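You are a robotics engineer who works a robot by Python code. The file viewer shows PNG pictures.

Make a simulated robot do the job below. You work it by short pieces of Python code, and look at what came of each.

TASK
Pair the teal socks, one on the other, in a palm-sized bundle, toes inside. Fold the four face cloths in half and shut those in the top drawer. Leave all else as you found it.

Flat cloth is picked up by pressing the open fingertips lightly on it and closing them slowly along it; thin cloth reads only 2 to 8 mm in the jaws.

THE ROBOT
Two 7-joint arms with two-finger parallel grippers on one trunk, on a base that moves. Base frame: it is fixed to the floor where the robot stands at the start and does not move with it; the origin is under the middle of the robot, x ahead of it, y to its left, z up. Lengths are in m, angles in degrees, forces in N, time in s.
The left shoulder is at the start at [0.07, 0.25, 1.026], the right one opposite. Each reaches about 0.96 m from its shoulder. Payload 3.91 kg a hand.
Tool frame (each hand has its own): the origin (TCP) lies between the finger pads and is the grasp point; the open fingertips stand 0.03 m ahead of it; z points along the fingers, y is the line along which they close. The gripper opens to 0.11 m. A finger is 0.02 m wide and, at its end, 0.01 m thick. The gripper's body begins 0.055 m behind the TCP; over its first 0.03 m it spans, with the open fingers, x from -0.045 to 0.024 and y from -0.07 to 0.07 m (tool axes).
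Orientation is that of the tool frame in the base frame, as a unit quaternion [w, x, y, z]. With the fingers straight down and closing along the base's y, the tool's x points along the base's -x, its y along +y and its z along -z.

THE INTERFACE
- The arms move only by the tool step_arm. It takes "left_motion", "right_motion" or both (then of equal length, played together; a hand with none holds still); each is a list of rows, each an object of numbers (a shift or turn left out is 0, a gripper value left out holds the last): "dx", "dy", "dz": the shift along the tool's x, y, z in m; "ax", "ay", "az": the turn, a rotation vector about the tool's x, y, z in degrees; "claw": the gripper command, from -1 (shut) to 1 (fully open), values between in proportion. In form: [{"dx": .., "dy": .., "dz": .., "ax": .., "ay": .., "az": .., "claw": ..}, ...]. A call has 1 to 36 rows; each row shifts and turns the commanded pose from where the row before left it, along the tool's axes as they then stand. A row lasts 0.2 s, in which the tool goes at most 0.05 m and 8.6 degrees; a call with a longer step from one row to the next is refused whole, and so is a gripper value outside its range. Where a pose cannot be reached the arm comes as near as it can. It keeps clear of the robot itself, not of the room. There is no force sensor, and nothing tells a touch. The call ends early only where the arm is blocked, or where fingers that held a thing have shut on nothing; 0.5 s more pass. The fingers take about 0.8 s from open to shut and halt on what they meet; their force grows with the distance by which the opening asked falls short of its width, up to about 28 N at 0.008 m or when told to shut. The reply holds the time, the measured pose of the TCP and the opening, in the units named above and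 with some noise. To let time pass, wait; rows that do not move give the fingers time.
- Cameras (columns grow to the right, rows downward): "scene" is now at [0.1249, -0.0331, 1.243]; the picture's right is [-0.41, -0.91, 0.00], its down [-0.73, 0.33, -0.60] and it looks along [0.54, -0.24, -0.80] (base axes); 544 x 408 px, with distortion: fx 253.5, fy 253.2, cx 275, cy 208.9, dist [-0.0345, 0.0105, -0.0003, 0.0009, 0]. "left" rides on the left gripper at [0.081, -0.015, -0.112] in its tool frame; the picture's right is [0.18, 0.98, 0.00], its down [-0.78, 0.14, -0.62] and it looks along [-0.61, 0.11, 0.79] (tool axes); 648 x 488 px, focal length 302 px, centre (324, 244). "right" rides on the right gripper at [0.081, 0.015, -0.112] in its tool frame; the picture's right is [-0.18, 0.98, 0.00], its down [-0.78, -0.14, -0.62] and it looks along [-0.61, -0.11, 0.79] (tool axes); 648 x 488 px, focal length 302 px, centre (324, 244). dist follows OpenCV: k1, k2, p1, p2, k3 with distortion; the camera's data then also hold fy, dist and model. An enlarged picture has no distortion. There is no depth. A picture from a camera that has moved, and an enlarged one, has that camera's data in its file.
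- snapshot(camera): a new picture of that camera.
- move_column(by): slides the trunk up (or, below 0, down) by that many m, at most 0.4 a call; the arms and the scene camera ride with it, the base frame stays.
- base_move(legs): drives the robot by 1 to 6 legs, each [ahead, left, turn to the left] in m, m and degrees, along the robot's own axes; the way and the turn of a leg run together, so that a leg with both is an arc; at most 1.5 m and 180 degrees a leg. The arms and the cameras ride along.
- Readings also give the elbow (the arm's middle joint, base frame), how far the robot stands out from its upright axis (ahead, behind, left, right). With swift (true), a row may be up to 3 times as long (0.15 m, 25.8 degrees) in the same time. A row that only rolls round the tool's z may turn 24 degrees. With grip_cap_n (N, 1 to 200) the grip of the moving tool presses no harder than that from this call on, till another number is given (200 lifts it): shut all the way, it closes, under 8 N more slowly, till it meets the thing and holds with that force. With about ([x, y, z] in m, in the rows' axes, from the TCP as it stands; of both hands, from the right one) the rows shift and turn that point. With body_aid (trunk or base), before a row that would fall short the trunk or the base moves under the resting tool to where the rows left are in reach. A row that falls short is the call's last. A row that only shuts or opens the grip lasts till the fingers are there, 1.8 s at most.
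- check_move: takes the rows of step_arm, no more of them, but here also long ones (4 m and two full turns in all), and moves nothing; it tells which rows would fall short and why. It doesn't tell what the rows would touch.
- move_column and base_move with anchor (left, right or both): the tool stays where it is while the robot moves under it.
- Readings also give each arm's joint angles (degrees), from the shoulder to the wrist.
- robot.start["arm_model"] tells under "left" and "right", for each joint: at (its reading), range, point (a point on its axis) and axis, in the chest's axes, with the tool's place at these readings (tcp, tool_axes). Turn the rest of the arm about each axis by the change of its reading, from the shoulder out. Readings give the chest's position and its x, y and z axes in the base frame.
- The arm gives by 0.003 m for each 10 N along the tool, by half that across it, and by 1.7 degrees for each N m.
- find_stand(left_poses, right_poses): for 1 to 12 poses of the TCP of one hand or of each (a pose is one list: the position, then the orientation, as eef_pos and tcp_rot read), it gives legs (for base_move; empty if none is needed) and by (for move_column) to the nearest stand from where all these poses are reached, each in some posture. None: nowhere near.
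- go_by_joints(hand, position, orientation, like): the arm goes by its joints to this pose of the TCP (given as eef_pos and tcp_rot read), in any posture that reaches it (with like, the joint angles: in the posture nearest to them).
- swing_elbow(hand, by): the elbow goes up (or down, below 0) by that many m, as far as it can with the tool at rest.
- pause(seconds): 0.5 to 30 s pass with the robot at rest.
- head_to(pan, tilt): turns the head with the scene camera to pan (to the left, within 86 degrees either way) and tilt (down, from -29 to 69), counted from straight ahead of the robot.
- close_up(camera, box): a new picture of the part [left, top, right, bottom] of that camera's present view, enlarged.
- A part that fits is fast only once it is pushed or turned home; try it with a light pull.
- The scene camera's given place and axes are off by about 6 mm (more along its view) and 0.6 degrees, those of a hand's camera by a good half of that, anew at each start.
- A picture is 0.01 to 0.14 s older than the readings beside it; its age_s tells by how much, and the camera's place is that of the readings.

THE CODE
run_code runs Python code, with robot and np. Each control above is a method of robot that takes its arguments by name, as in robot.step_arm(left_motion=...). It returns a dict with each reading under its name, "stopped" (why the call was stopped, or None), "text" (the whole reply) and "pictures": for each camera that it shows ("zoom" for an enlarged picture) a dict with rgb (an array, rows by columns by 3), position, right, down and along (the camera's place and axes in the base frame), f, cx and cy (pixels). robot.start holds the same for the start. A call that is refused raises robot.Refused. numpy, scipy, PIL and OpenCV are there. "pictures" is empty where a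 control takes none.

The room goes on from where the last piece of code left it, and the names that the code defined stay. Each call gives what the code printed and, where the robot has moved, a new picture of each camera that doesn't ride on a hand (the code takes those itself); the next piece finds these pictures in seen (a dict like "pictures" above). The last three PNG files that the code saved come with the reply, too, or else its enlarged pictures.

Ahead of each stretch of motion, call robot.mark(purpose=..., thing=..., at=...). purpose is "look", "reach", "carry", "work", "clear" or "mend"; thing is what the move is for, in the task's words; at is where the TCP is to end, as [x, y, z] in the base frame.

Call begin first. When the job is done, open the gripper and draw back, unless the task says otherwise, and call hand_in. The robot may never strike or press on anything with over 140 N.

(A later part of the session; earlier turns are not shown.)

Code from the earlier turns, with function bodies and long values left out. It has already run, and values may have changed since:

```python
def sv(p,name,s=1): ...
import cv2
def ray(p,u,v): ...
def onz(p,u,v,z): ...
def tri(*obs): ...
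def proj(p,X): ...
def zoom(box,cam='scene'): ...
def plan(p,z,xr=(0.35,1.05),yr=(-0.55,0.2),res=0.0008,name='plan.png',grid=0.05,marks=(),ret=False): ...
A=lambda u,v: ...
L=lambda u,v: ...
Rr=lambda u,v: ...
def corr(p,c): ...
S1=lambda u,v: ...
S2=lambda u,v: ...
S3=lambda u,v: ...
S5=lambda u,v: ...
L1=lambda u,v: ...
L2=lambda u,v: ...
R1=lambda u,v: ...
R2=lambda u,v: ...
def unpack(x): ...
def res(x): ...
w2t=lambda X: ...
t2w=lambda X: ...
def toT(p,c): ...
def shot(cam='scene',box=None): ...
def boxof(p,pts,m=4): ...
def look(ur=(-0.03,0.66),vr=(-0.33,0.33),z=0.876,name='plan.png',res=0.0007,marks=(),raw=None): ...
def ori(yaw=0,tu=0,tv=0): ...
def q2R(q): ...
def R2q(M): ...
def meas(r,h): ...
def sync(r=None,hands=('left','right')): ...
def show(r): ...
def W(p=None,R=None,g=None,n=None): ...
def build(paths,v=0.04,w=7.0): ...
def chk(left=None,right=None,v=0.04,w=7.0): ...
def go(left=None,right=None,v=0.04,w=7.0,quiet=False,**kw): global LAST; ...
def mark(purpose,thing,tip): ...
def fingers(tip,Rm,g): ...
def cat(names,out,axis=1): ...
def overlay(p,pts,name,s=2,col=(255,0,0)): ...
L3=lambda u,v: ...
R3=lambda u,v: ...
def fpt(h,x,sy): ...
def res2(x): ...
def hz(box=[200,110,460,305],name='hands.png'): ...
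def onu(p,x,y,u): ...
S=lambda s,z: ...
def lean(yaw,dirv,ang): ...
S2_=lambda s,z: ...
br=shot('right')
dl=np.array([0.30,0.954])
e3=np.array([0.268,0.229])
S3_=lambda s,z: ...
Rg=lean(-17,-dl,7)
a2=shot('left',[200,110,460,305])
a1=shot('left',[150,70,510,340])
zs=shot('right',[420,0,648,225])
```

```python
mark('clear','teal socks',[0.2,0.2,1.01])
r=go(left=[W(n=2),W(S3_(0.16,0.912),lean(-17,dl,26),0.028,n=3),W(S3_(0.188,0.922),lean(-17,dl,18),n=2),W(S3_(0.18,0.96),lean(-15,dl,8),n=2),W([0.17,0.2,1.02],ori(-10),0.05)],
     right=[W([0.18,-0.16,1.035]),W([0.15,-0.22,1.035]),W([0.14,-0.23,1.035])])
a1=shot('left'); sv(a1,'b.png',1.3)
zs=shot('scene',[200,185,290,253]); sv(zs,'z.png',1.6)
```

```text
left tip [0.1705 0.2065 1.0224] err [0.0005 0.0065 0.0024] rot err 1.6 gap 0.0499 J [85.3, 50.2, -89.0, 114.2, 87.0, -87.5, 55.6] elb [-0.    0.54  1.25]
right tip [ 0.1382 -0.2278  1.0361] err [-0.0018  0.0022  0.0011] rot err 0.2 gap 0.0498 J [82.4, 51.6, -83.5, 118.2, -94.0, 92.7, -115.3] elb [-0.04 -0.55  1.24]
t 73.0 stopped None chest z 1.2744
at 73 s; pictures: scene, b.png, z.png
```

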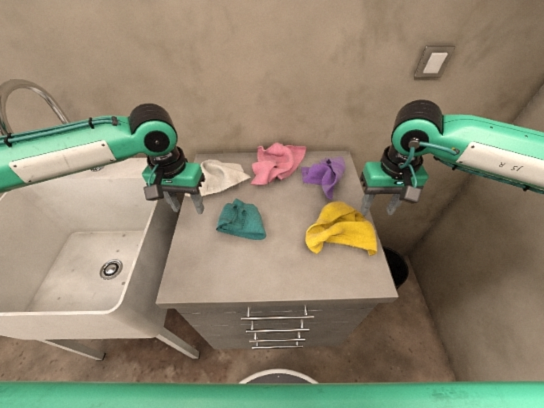

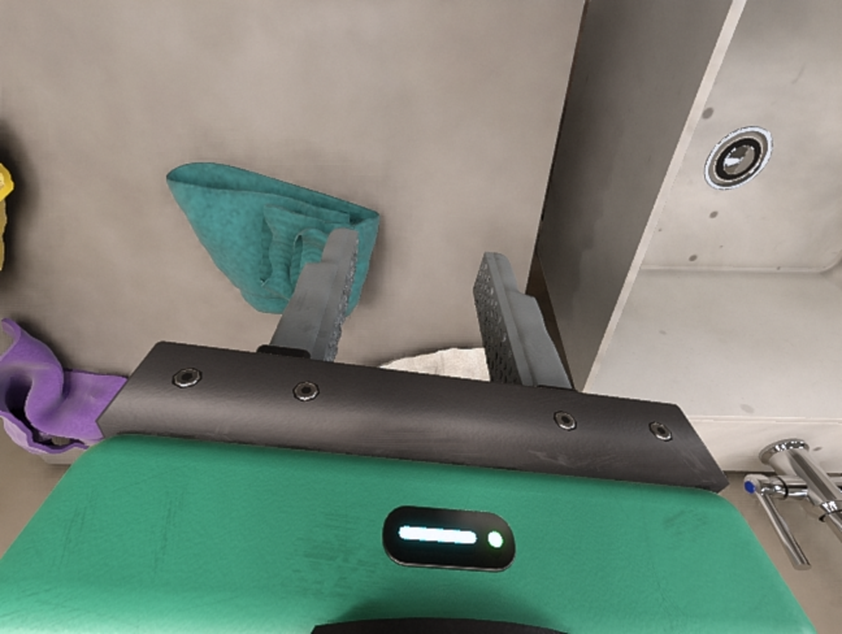

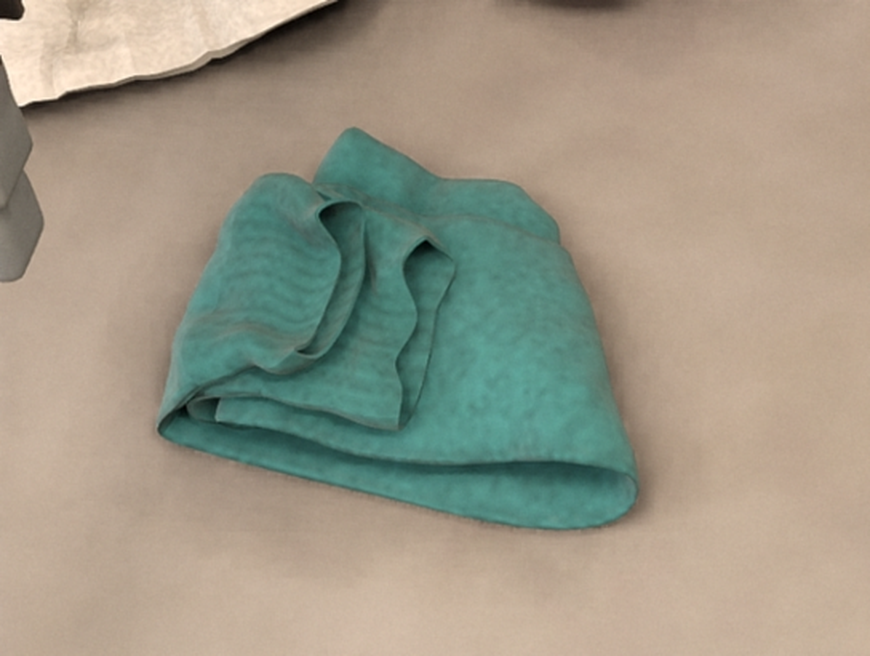

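```python
sync()
c1=tri((zs,160/1.6,429/1.6),(a1,379/1.3,213/1.3)); c2=tri((zs,636/1.6,486/1.6),(a1,167/1.3,178/1.3)); print(c1,c2)
pts=[c1[0],c2[0],onz(zs,352/1.6,128/1.6,0.906),onz(zs,275/1.6,174/1.6,0.912),onz(zs,520/1.6,186/1.6,0.89),onz(zs,557/1.6,235/1.6,0.89),onz(zs,590/1.6,527/1.6,0.877)]
pts=np.array(pts); print(pts)
print('rect',cv2.minAreaRect((pts[:,:2]*1000).astype(np.float32)),'diam',max(np.linalg.norm(p[:2]-q[:2]) for p in pts for q in pts))
br=shot('right'); sv(br,'r.png',1.4)
zy=shot('scene',[295,190,390,262]); sv(zy,'y.png',1.8)
zb=shot('scene',[180,135,355,205]); sv(zb,'back.png',2.2)
```

```text
(array([0.2065, 0.173 , 0.886 ]), [4.6371164605726985e-06, 4.637116460351263e-06]) (array([0.1795, 0.028 , 0.8921]), [0.0016508734998372297, 0.0016508734998372534])
[[0.2065 0.173  0.886 ]
 [0.1795 0.028  0.8921]
 [0.3093 0.1199 0.906 ]
 [0.2851 0.1416 0.912 ]
 [0.2966 0.0663 0.89  ]
 [0.2756 0.0538 0.89  ]
 [0.1735 0.0428 0.877 ]]
rect ((243.4654541015625, 87.70475006103516), (147.2266082763672, 113.56995391845703), 75.7833251953125) diam 0.15905033810424268
at 73 s; pictures: r.png, y.png, back.png
```

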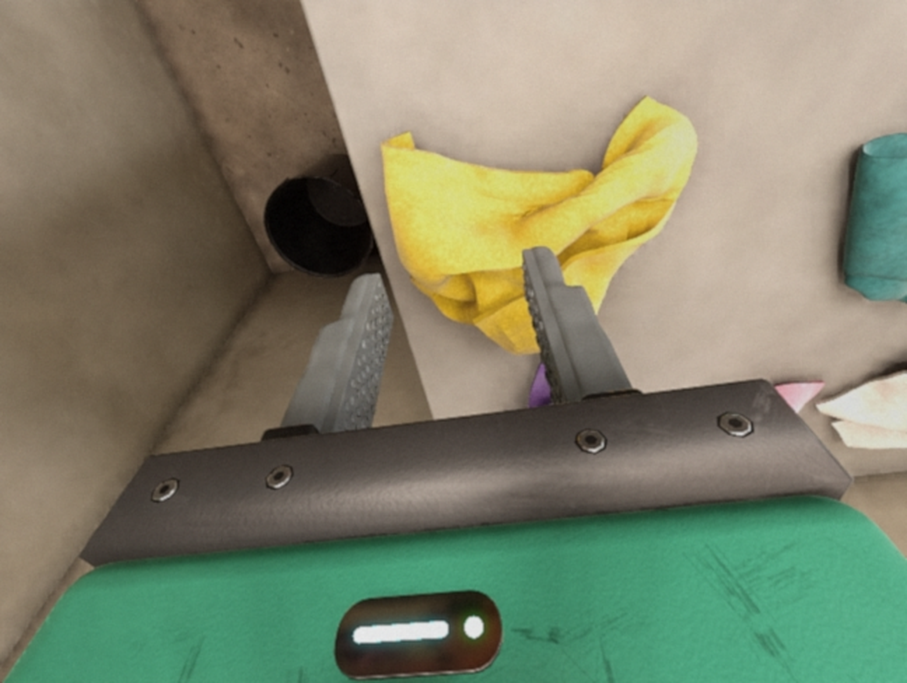

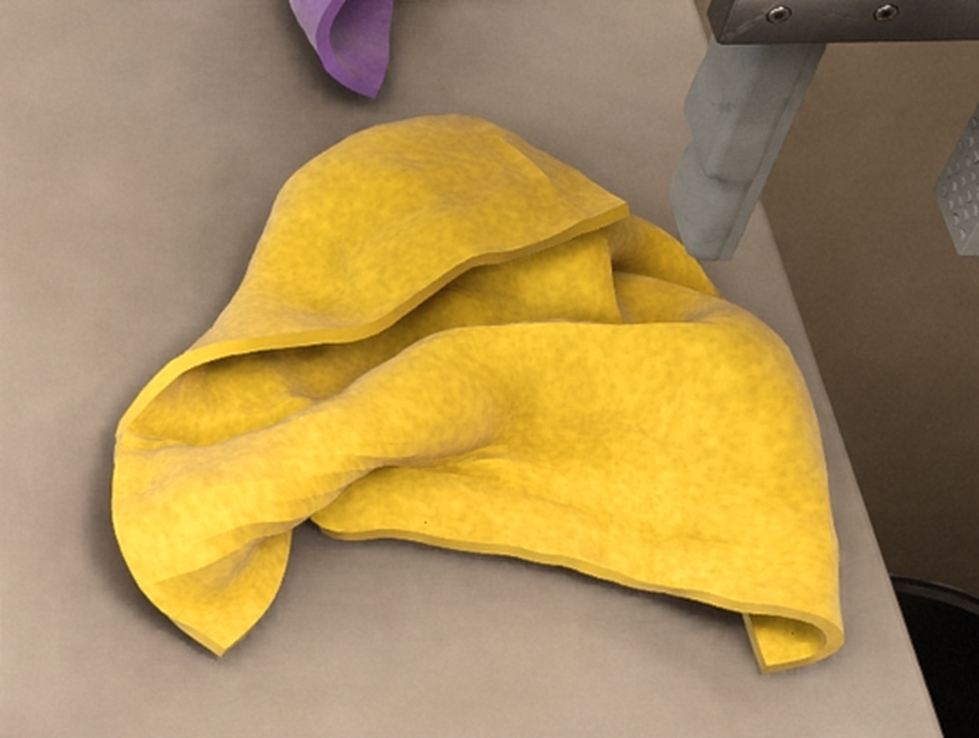

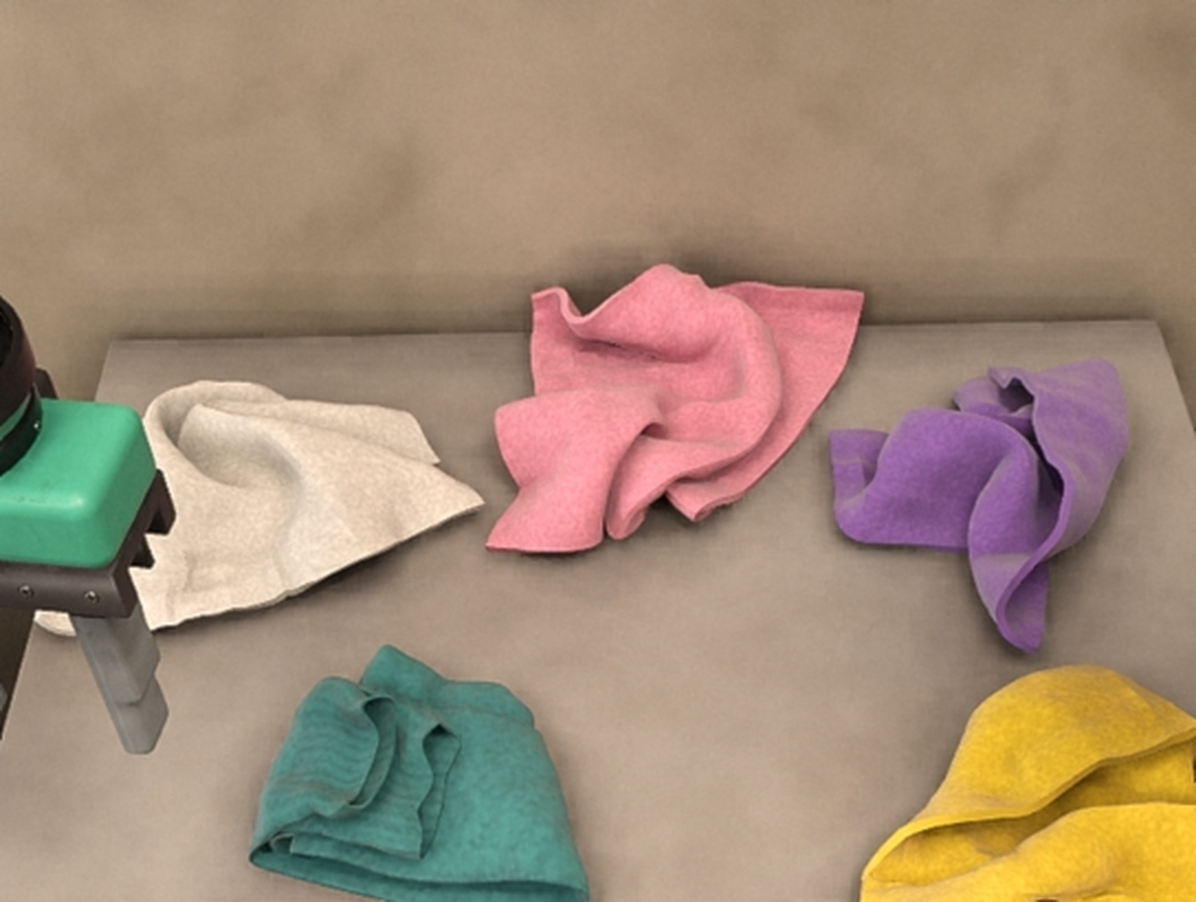

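```python
print([onz(zs,x/1.6,y/1.6,0.902) for x,y in[(400,430),(430,330),(456,262)]])
dl=np.array([0.29,0.957]); c0=np.array([0.236,0.127])
Rg=lean(-17,-dl,5)
mark('reach','teal sock bundle',[*c0,0.879])
r=go(left=[W([*c0,0.945],Rg,0.092,n=3),W([*c0,0.925],n=2)])
a1=shot('left'); overlay(a1,fingers([*c0,0.885],Rg,0.092),'a.png',1.5)
```

```text
[array([0.1928, 0.0977, 0.902 ]), array([0.2295, 0.0908, 0.902 ]), array([0.2558, 0.0841, 0.902 ])]
left tip [0.2353 0.1274 0.9243] err [-0.0007  0.0004 -0.0007] rot err 0.1 gap 0.0919 J [77.5, 35.7, -91.8, 96.1, 82.1, -78.4, 45.1] elb [0.05 0.46 1.2 ]
right tip [ 0.1382 -0.2281  1.0364] err [ 0.     -0.0003  0.0003] rot err 0.1 gap 0.0498 J [82.4, 51.6, -83.4, 118.3, -93.9, 92.7, -115.3] elb [-0.04 -0.55  1.24]
t 74.7 stopped None chest z 1.2744
at 75 s; pictures: scene, a.png
```

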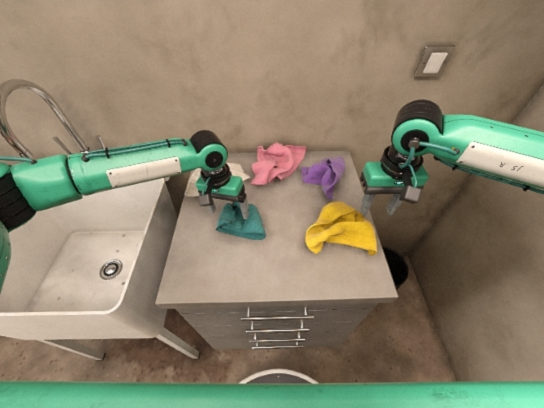

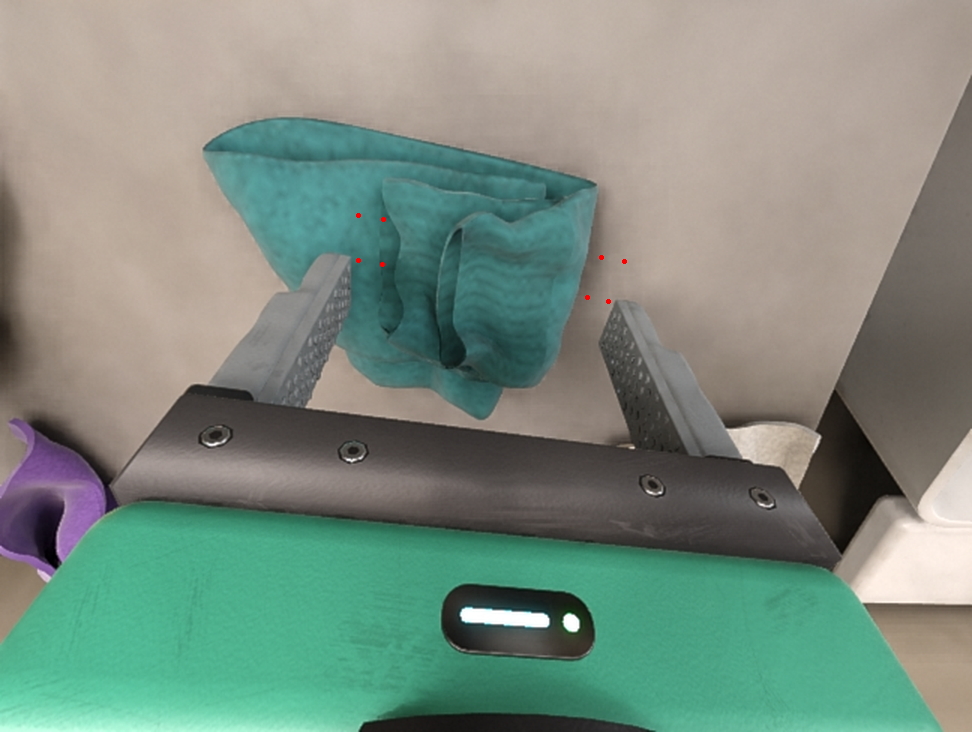

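```python
r=go(left=[W([*c0,0.895],n=2),W([*c0,0.88],n=2),W([*(c0+dl*0.005),0.88],g=0.03,n=6),W(g=0.0,n=3),W(n=1)],grip_cap_n=10)
a1=shot('left',[150,70,510,340]); sv(a1,'a.png')
mark('carry','teal sock bundle',[0.22,0.25,0.95])
r=go(left=[W([0.238,0.14,0.925],n=3),W([0.232,0.21,0.955],lean(-12,dl,5),n=3),W([0.225,0.27,0.955],lean(-8,dl,15),n=3)])
a2=shot('left',[150,70,510,340]); sv(a2,'b.png'); cat(['a.png','b.png'],'ab.png')
zs=shot('scene',[150,165,250,240]); sv(zs,'z.png',1.6)
```

```text
left tip [0.2369 0.1314 0.8824] err [-0.0005 -0.0003  0.0024] rot err 0.3 gap 0.0215 J [74.5, 35.0, -93.5, 93.1, 80.1, -75.1, 43.3] elb [0.05 0.46 1.18]
right tip [ 0.1377 -0.2285  1.0365] err [-0.0005 -0.0006  0.0004] rot err 0.1 gap 0.0498 J [82.5, 51.6, -83.4, 118.3, -93.9, 92.7, -115.3] elb [-0.04 -0.55  1.24]
t 82.9 stopped None chest z 1.2741
left tip [0.2252 0.2707 0.9548] err [ 0.0002  0.0007 -0.0002] rot err 0.4 gap 0.018 J [84.1, 46.7, -98.2, 105.2, 72.1, -89.8, 53.8] elb [0.01 0.52 1.24]
right tip [ 0.1384 -0.2279  1.0366] err [ 0.0002 -0.      0.0005] rot err 0.0 gap 0.0498 J [82.4, 51.6, -83.4, 118.3, -93.9, 92.7, -115.3] elb [-0.04 -0.55  1.24]
t 85.8 stopped None chest z 1.2742
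at 87 s; pictures: scene, ab.png, z.png
```

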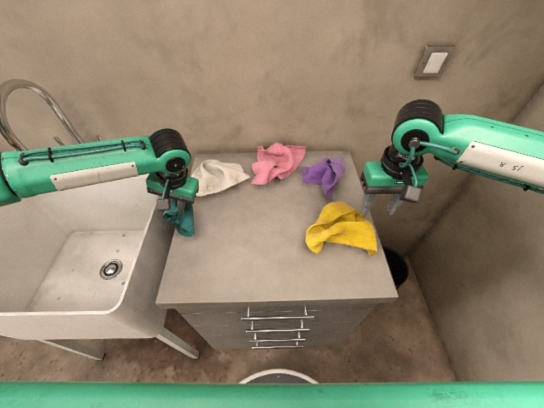

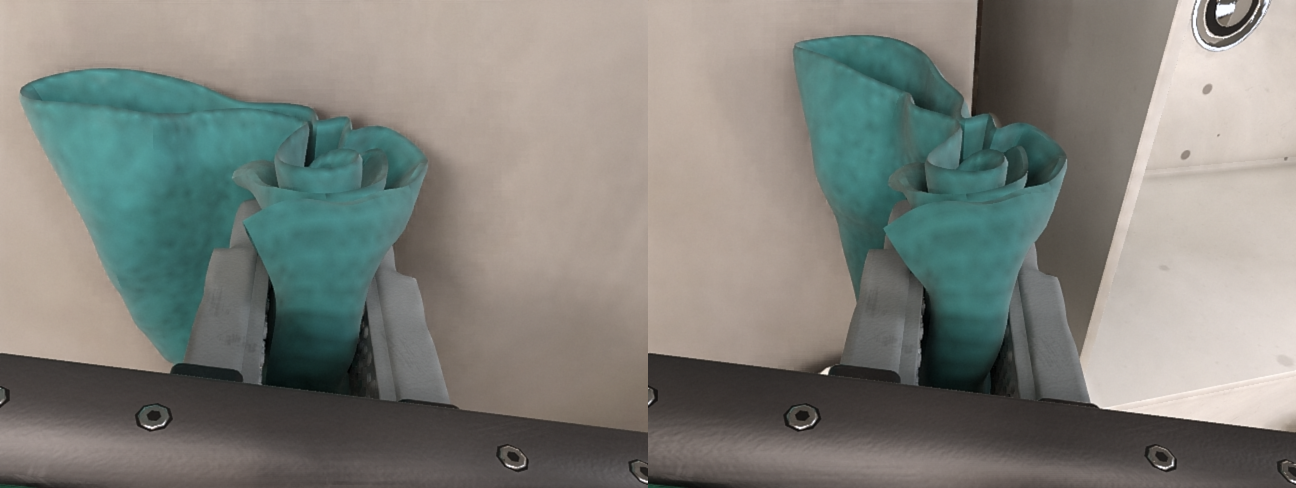

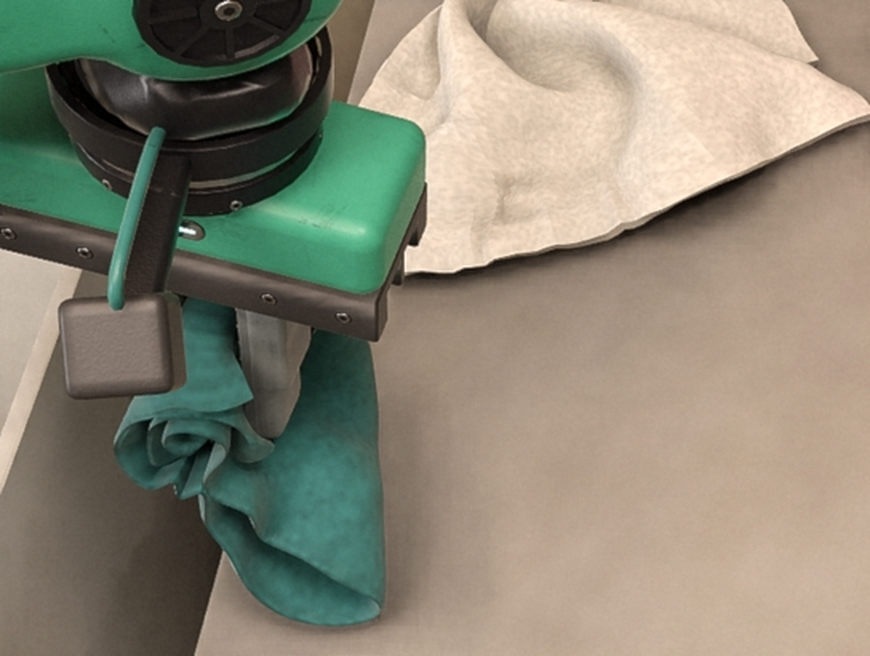

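```python
print(tri((a2,149,45),(zs,381/1.6,612/1.6)), tri((a2,418,160),(zs,114/1.6,442/1.6)))
LP=[W([0.225,0.285,0.948],lean(-8,dl,38),n=4),W([0.223,0.275,0.925],n=3),W([0.215,0.245,0.903],lean(-8,dl,30),n=3),W([0.21,0.22,0.895],lean(-8,dl,12),n=3)]
_=chk(LP)
```

```text
(array([0.1858, 0.2328, 0.8919]), [0.001954531244730279, 0.001954531244730373]) (array([0.1885, 0.29  , 0.9791]), [0.0018260664448812541, 0.0018260664448813935])
13 rows: every row is in reach
at 88 s; pictures: scene
```

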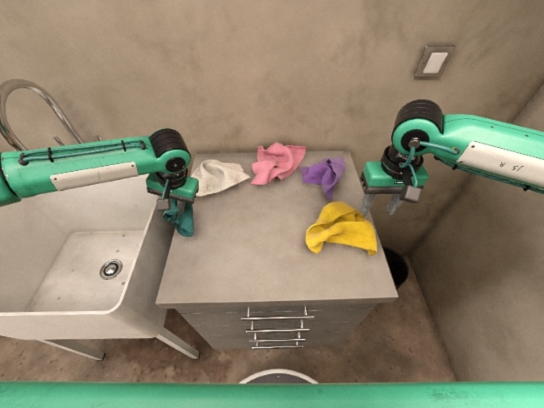

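```python
mark('work','teal sock bundle',[0.21,0.22,0.895])
r=go(LP)
a2=shot('left',[150,70,510,340]); sv(a2,'b.png')
zs=shot('scene',[165,175,255,243]); sv(zs,'z.png',1.6)
```

```text
left tip [0.2097 0.2204 0.8957] err [-0.0003  0.0004  0.0007] rot err 0.2 gap 0.0169 J [78.0, 41.4, -98.7, 103.7, 69.1, -85.5, 59.4] elb [0.03 0.5  1.21]
right tip [ 0.1381 -0.2281  1.0366] err [-0.0001 -0.0002  0.0005] rot err 0.1 gap 0.0498 J [82.5, 51.6, -83.3, 118.3, -93.8, 92.8, -115.3] elb [-0.04 -0.55  1.24]
t 91.2 stopped None chest z 1.2732
at 91 s; pictures: scene, b.png, z.png
```

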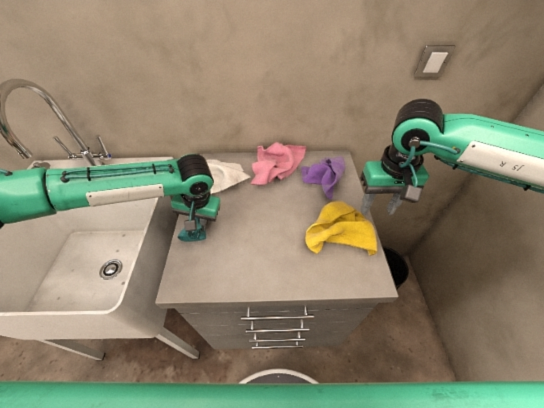

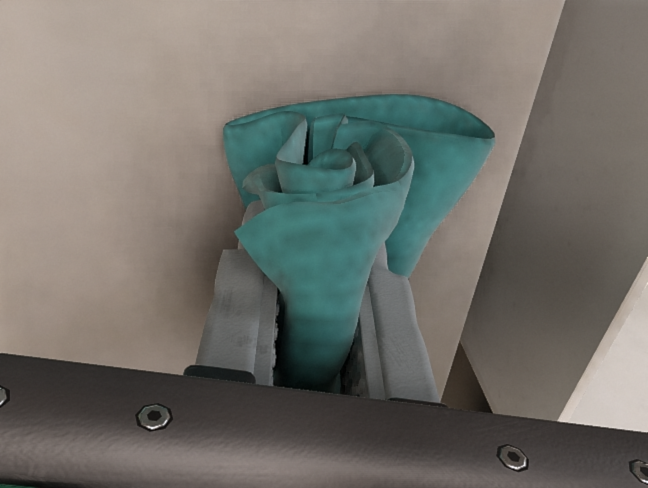

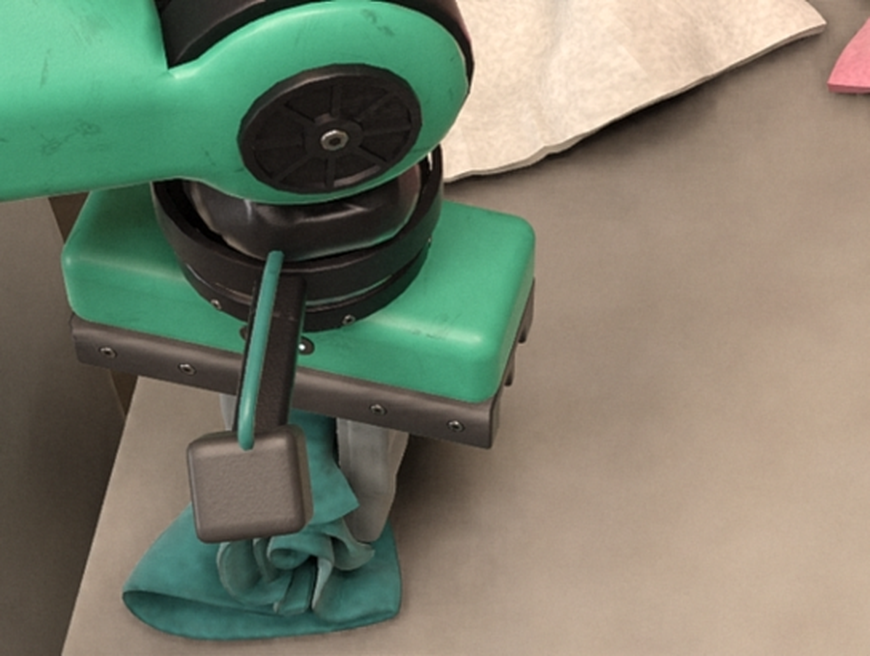

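```python
mark('clear','teal sock bundle',[0.13,0.17,1.02])
r=go(left=[W([0.212,0.228,0.897],lean(-8,dl,5),n=2),W([0.213,0.235,0.90],ori(-8),0.085,n=5),W([0.213,0.235,0.95],n=3),W([0.13,0.19,1.02],ori(-8),0.06)],grip_cap_n=200)
a1=shot('left'); sv(a1,'b.png',1.3)
zs=shot('scene',[160,185,240,245]); sv(zs,'z.png',1.6)
```

```text
left tip [0.1303 0.1895 1.0206] err [ 0.0003 -0.0005  0.0006] rot err 0.3 gap 0.0604 J [84.6, 49.5, -88.6, 121.1, 85.4, -89.5, 64.9] elb [-0.    0.54  1.25]
right tip [ 0.138  -0.2278  1.0367] err [-0.0002  0.      0.0006] rot err 0.0 gap 0.0498 J [82.5, 51.6, -83.3, 118.3, -93.8, 92.8, -115.3] elb [-0.04 -0.55  1.24]
t 95.1 stopped None chest z 1.2731
at 95 s; pictures: scene, b.png, z.png
```

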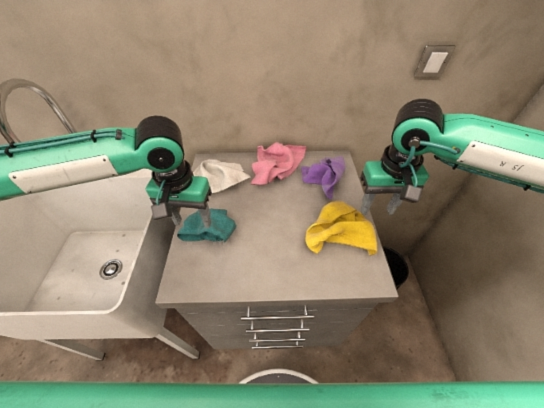

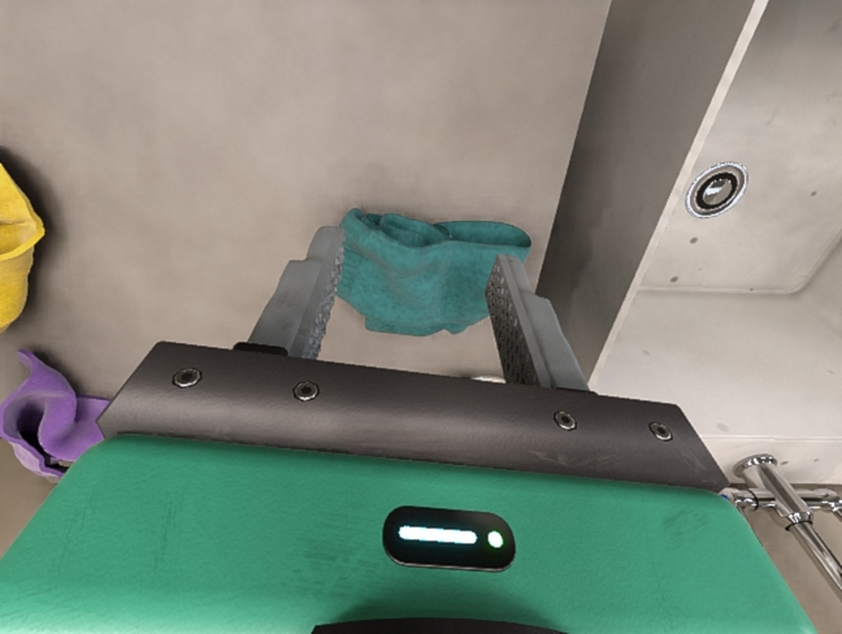

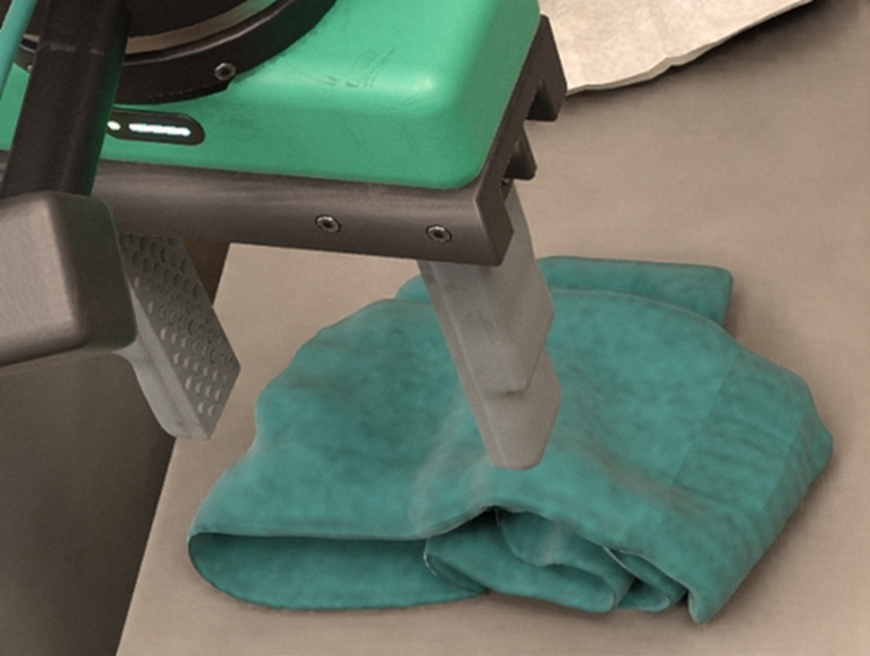

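```python
print(tri((zs,188/1.6,540/1.6),(a1,530/1.3,241/1.3)), tri((zs,700/1.6,622/1.6),(a1,357/1.3,208/1.3)), tri((zs,731/1.6,270/1.6),(a1,366/1.3,329/1.3)))
print(onz(zs,832/1.6,445/1.6,0.885),onz(zs,400/1.6,295/1.6,0.895),onz(zs,260/1.6,400/1.6,0.89),onz(zs,550/1.6,257/1.6,0.895))
a2=shot('left',[240,140,430,280]); sv(a2,'b.png',1.5)
br=shot('right'); sv(br,'r.png',1.4)
```

```text
(array([0.1658, 0.266 , 0.9236]), [0.0008954699212697561, 0.0008954699212697393]) (array([0.1639, 0.1453, 0.883 ]), [0.0007634100825463604, 0.0007634100825463437]) (array([0.2755, 0.1472, 0.8903]), [0.00029044920602137436, 0.0002904492060212652])
[0.2174 0.1149 0.885 ] [0.2657 0.2385 0.895 ] [0.2337 0.2726 0.89  ] [0.2783 0.1981 0.895 ]
at 95 s; pictures: b.png, r.png
```

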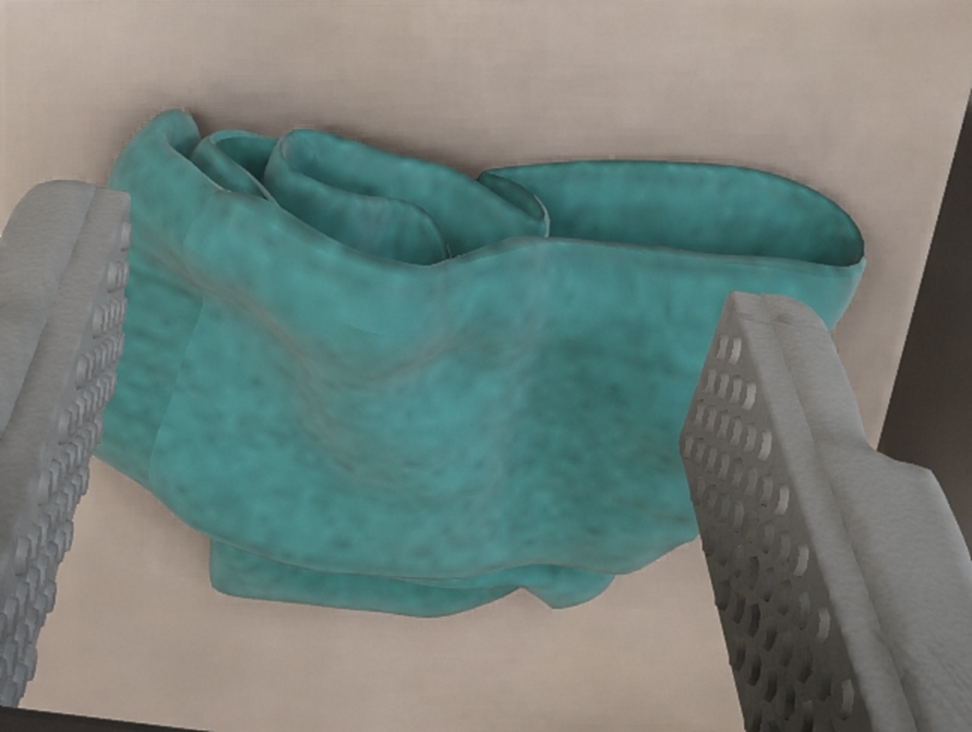

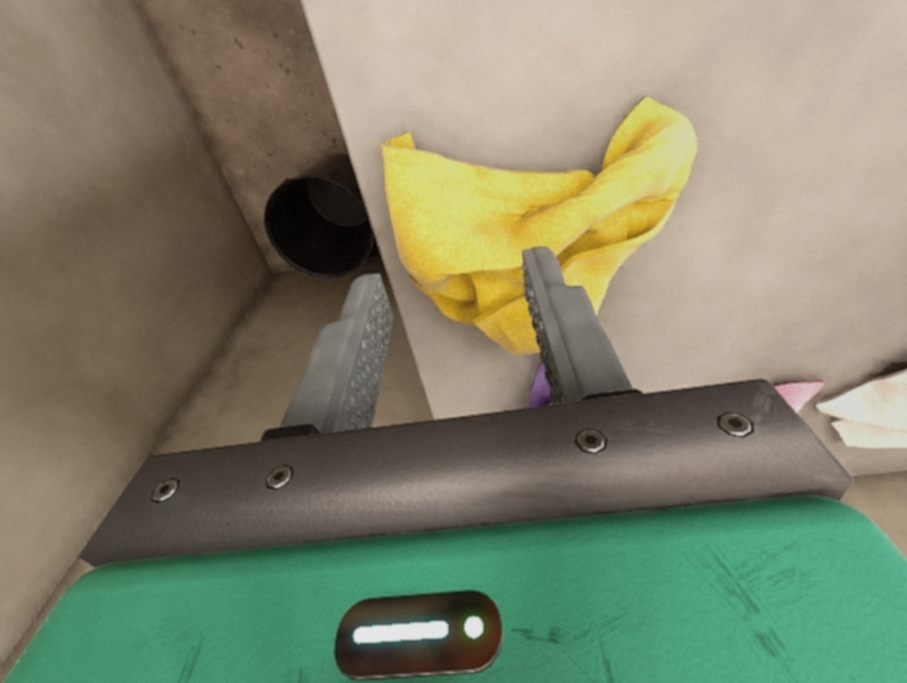

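```python
import time
c0=np.array([0.217,0.142]); Rg=ori(0,0,8)
mark('mend','teal sock bundle',[*c0,0.879])
r=go(left=[W([*c0,0.95],Rg,0.07,n=3),W([*c0,0.932],n=1)])
a1=shot('left'); overlay(a1,fingers([*c0,0.882],Rg,0.07),'a.png',1.5)
zs=shot('scene',[160,185,250,253]); sv(zs,'z.png',1.6)
```

```text
left tip [0.2172 0.1419 0.932 ] err [ 0.0002 -0.0001 -0.    ] rot err 0.3 gap 0.0704 J [80.0, 32.9, -94.8, 99.2, 77.0, -88.8, 69.0] elb [0.06 0.45 1.21]
right tip [ 0.1378 -0.228   1.0368] err [-0.0004 -0.0002  0.0007] rot err 0.1 gap 0.0498 J [82.5, 51.6, -83.3, 118.3, -93.8, 92.8, -115.3] elb [-0.04 -0.55  1.24]
t 96.6 stopped None chest z 1.2733
at 97 s; pictures: scene, a.png, z.png
```

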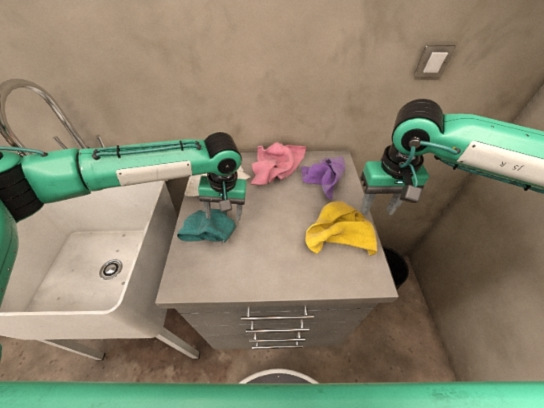

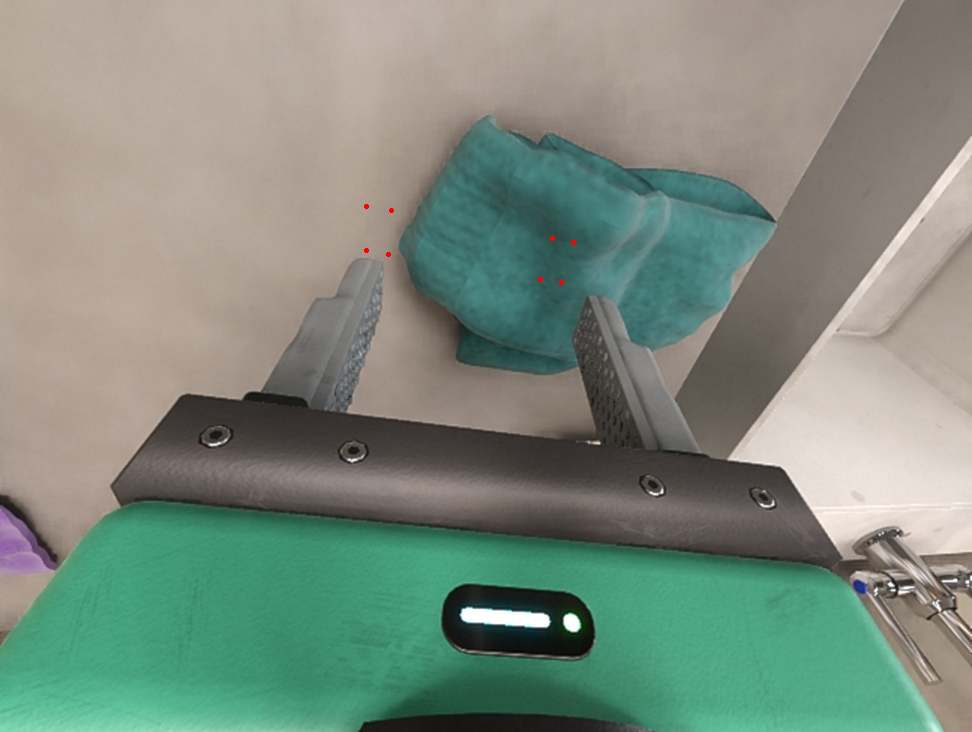

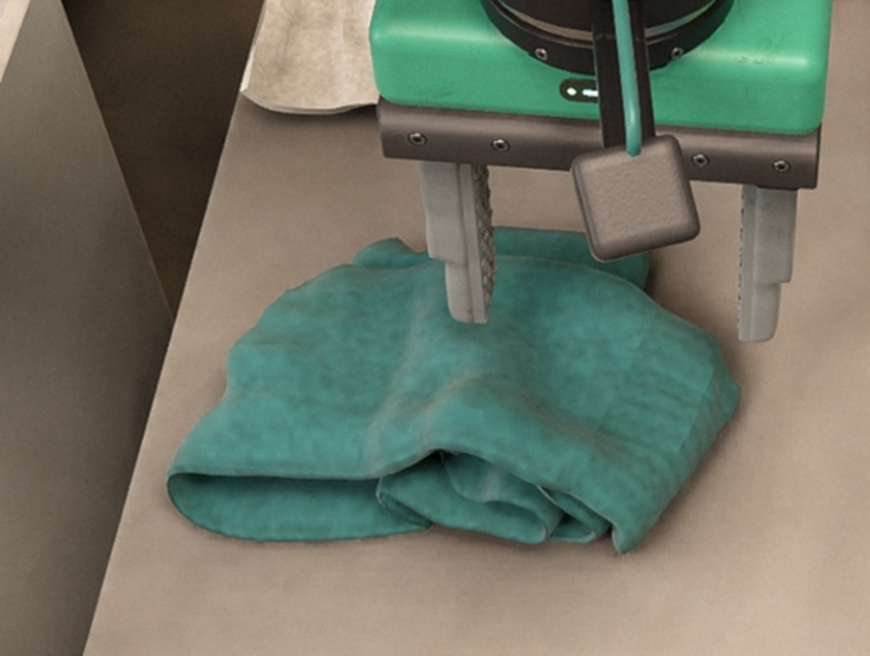

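```python
r=go(left=[W([*c0,0.895],n=3),W([*c0,0.879],n=2),W([0.217,0.163,0.877],g=0.022,n=6),W([0.217,0.165,0.877],g=0.0,n=2),W(n=1)])
a1=shot('left',[150,70,510,340]); sv(a1,'a.png')
r=go(left=[W([0.217,0.155,0.915],ori(0,0,0),n=3),W([0.217,0.165,0.94],ori(0,0,-12),n=3)])
a2=shot('left',[150,70,510,340]); sv(a2,'b.png'); cat(['a.png','b.png'],'ab.png')
zs=shot('scene',[160,185,250,253]); sv(zs,'z.png',1.6)
```

```text
left tip [0.2182 0.1625 0.8841] err [ 0.0012 -0.0025  0.0071] rot err 0.3 gap 0.0115 J [76.3, 34.4, -97.0, 97.3, 73.1, -84.2, 67.0] elb [0.05 0.45 1.19]
right tip [ 0.1374 -0.2286  1.0367] err [-0.0008 -0.0008  0.0006] rot err 0.1 gap 0.0498 J [82.4, 51.6, -83.4, 118.2, -93.9, 92.7, -115.4] elb [-0.04 -0.55  1.24]
t 99.8 stopped None chest z 1.2744
left tip [0.2174 0.165  0.9406] err [ 0.0004 -0.      0.0006] rot err 0.2 gap 0.0109 J [75.6, 45.6, -88.3, 103.1, 84.3, -73.4, 58.3] elb [0.01 0.52 1.2 ]
right tip [ 0.1379 -0.2278  1.0369] err [-0.0003  0.0001  0.0008] rot err 0.0 gap 0.0498 J [82.5, 51.6, -83.4, 118.3, -93.8, 92.8, -115.3] elb [-0.04 -0.55  1.24]
t 101.5 stopped None chest z 1.2738
at 102 s; pictures: scene, ab.png, z.png
```

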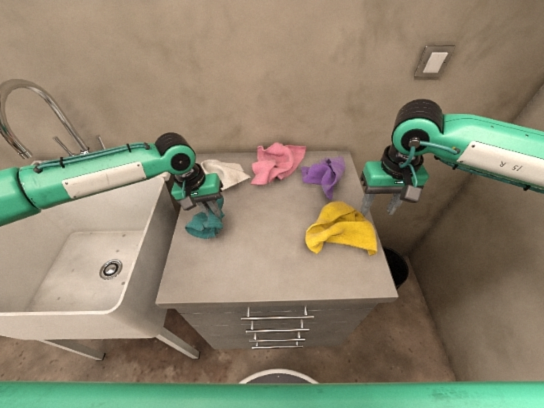

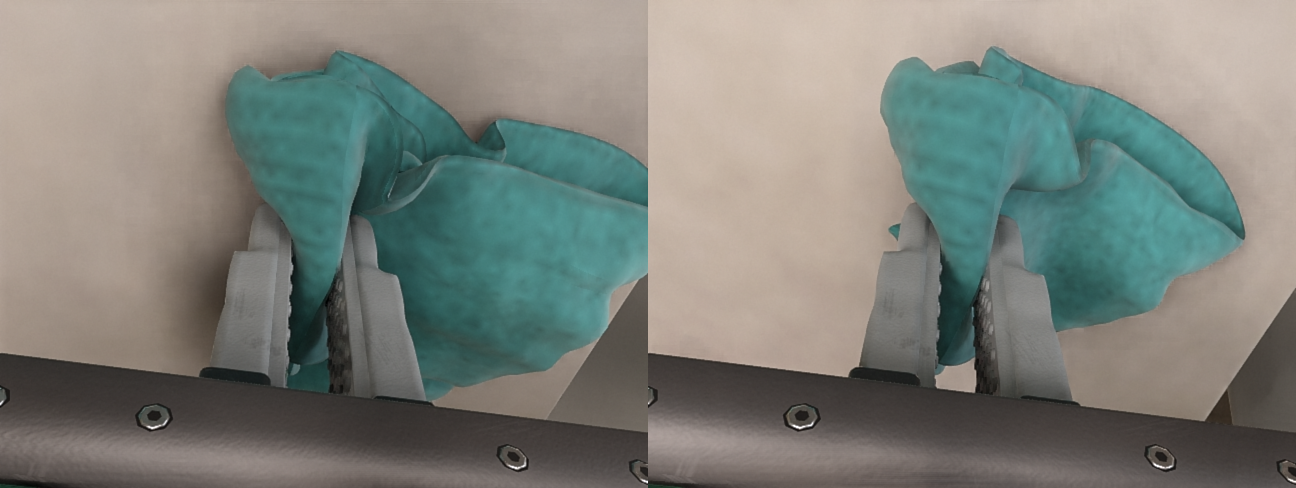

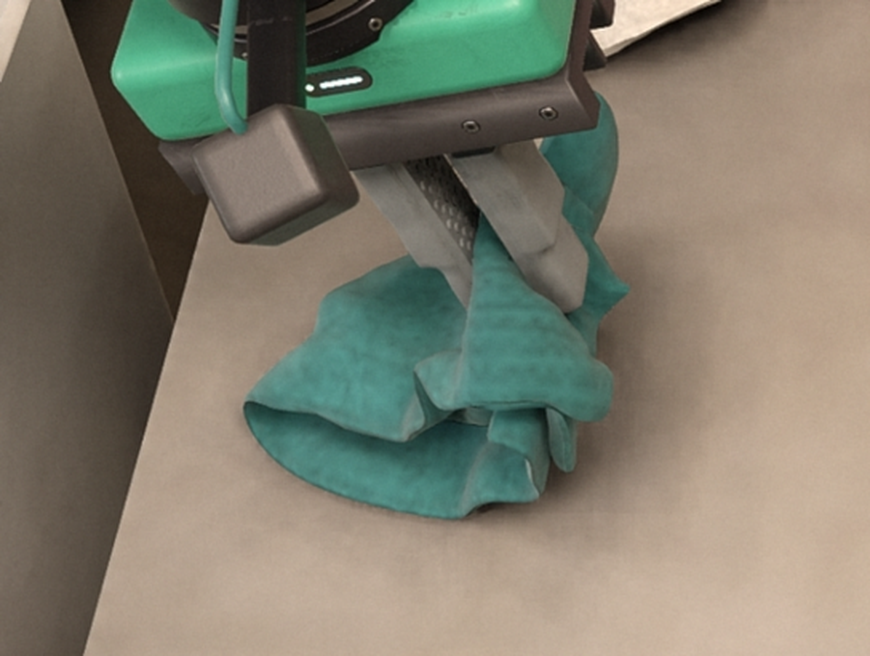

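```python
r=go(left=[W([0.217,0.192,0.93],ori(0,0,-28),n=3),W([0.217,0.212,0.908],ori(0,0,-40),n=3),W([0.217,0.215,0.893],ori(0,0,-42),n=2)])
a2=shot('left',[150,70,510,340]); sv(a2,'b.png')
zs=shot('scene',[160,185,250,253]); sv(zs,'z.png',1.6)
```

```text
left tip [0.2176 0.215  0.8959] err [0.0006 0.     0.0029] rot err 0.2 gap 0.0108 J [58.0, 57.3, -78.1, 94.6, 111.6, -53.8, 21.4] elb [-0.07  0.57  1.16]
right tip [ 0.1376 -0.2277  1.0368] err [-0.0006  0.0001  0.0007] rot err 0.0 gap 0.0498 J [82.4, 51.6, -83.4, 118.2, -93.9, 92.7, -115.4] elb [-0.04 -0.55  1.24]
t 103.8 stopped None chest z 1.2743
at 105 s; pictures: scene, b.png, z.png
```

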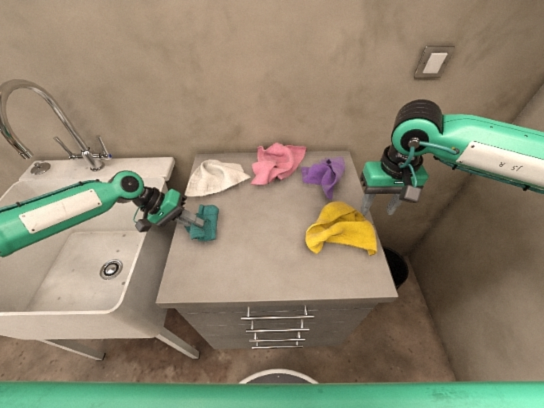

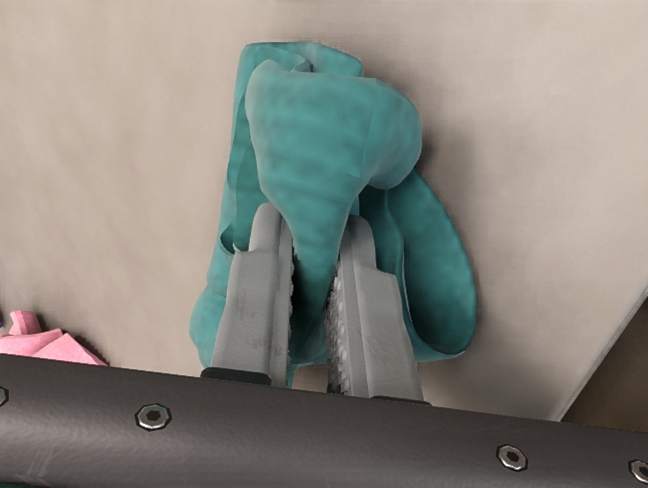

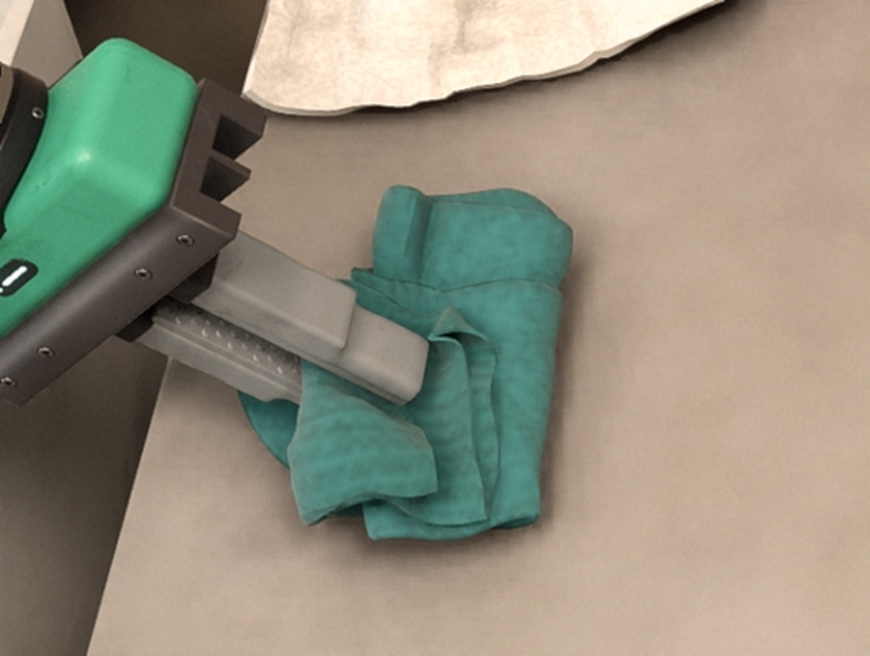

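```python
mark('clear','teal sock bundle',[0.14,0.24,1.0])
r=go(left=[W([0.217,0.212,0.904],g=0.03,n=4),W([0.217,0.24,0.925],g=0.036,n=4),W([0.215,0.265,0.955],ori(0,0,-35),n=2),W([0.12,0.2,1.04],ori(0,0,-5),0.05)])
a1=shot('left'); sv(a1,'b.png',1.3)
zs=shot('scene',[160,185,250,253]); sv(zs,'z.png',1.6)
```

```text
left tip [0.1197 0.1997 1.04  ] err [-0.0003 -0.0003 -0.    ] rot err 0.4 gap 0.0502 J [82.6, 54.1, -83.7, 123.8, 87.8, -88.2, 70.7] elb [-0.03  0.56  1.25]
right tip [ 0.1382 -0.2276  1.0365] err [0.     0.0002 0.0004] rot err 0.0 gap 0.0498 J [82.4, 51.6, -83.5, 118.2, -94.0, 92.6, -115.3] elb [-0.04 -0.55  1.24]
t 108.6 stopped None chest z 1.275
at 109 s; pictures: scene, b.png, z.png
```

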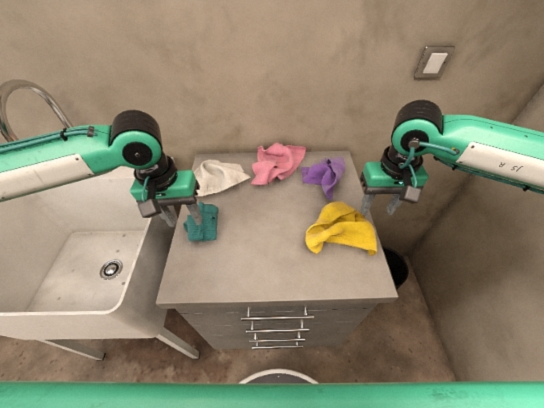

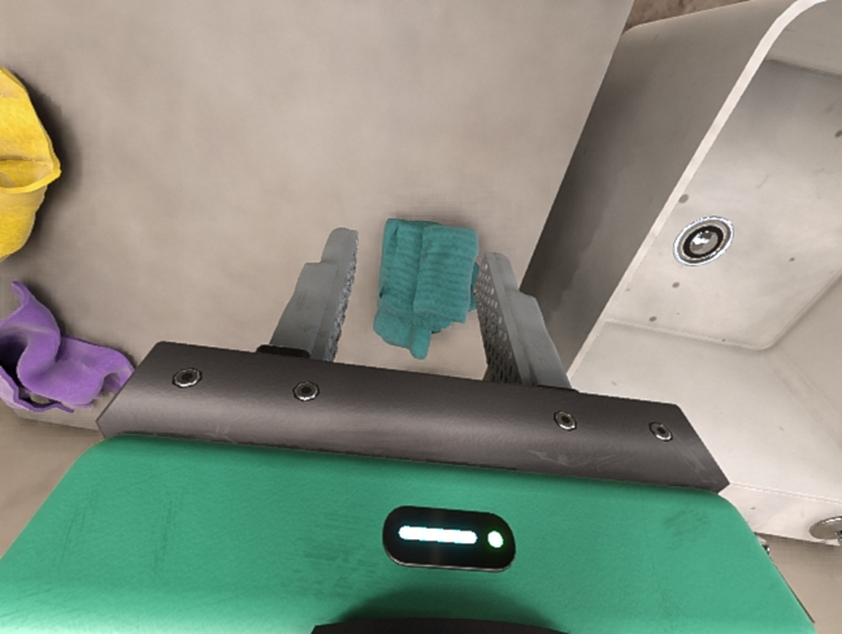

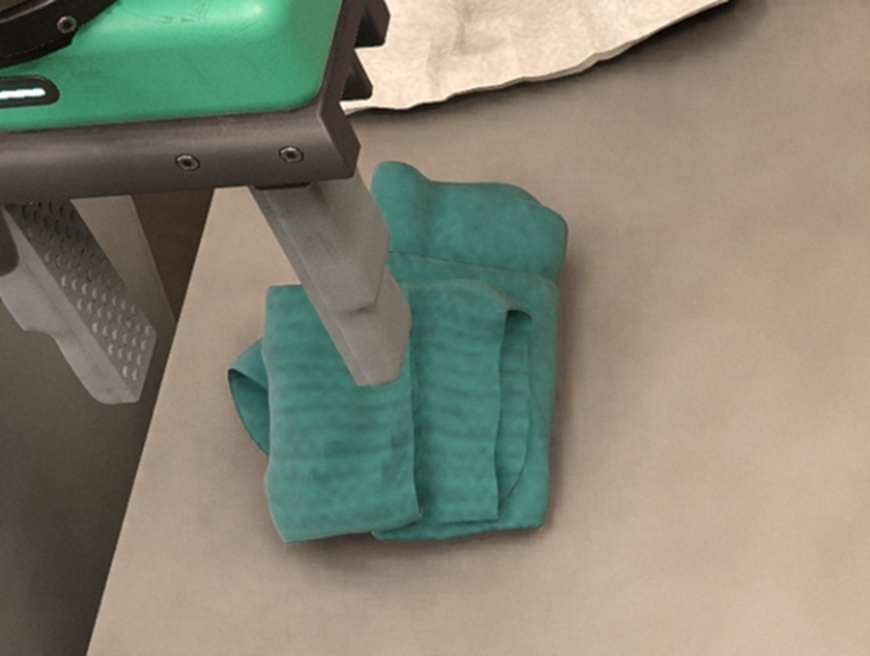

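```python
print(tri((zs,287/1.6,542/1.6),(a1,475/1.3,231/1.3)), tri((zs,543/1.6,527/1.6),(a1,388/1.3,220/1.3)), tri((zs,395/1.6,163/1.6),(a1,422/1.3,357/1.3)))
a2=shot('left',[270,155,390,285]); sv(a2,'b.png',1.2)
yr=shot('right',[255,50,515,270]); sv(yr,'yr.png',1.6)
ys=shot('scene',[295,190,390,262]); sv(ys,'ys.png',1.8)
```

```text
(array([0.1637, 0.2409, 0.8947]), [0.0011122069601818274, 0.0011122069601817335]) (array([0.1756, 0.1712, 0.8808]), [0.0009305873365951067, 0.0009305873365950297]) (array([0.2783, 0.2213, 0.9269]), [0.001048694106763953, 0.0010486941067638575])
at 109 s; pictures: b.png, yr.png, ys.png
```

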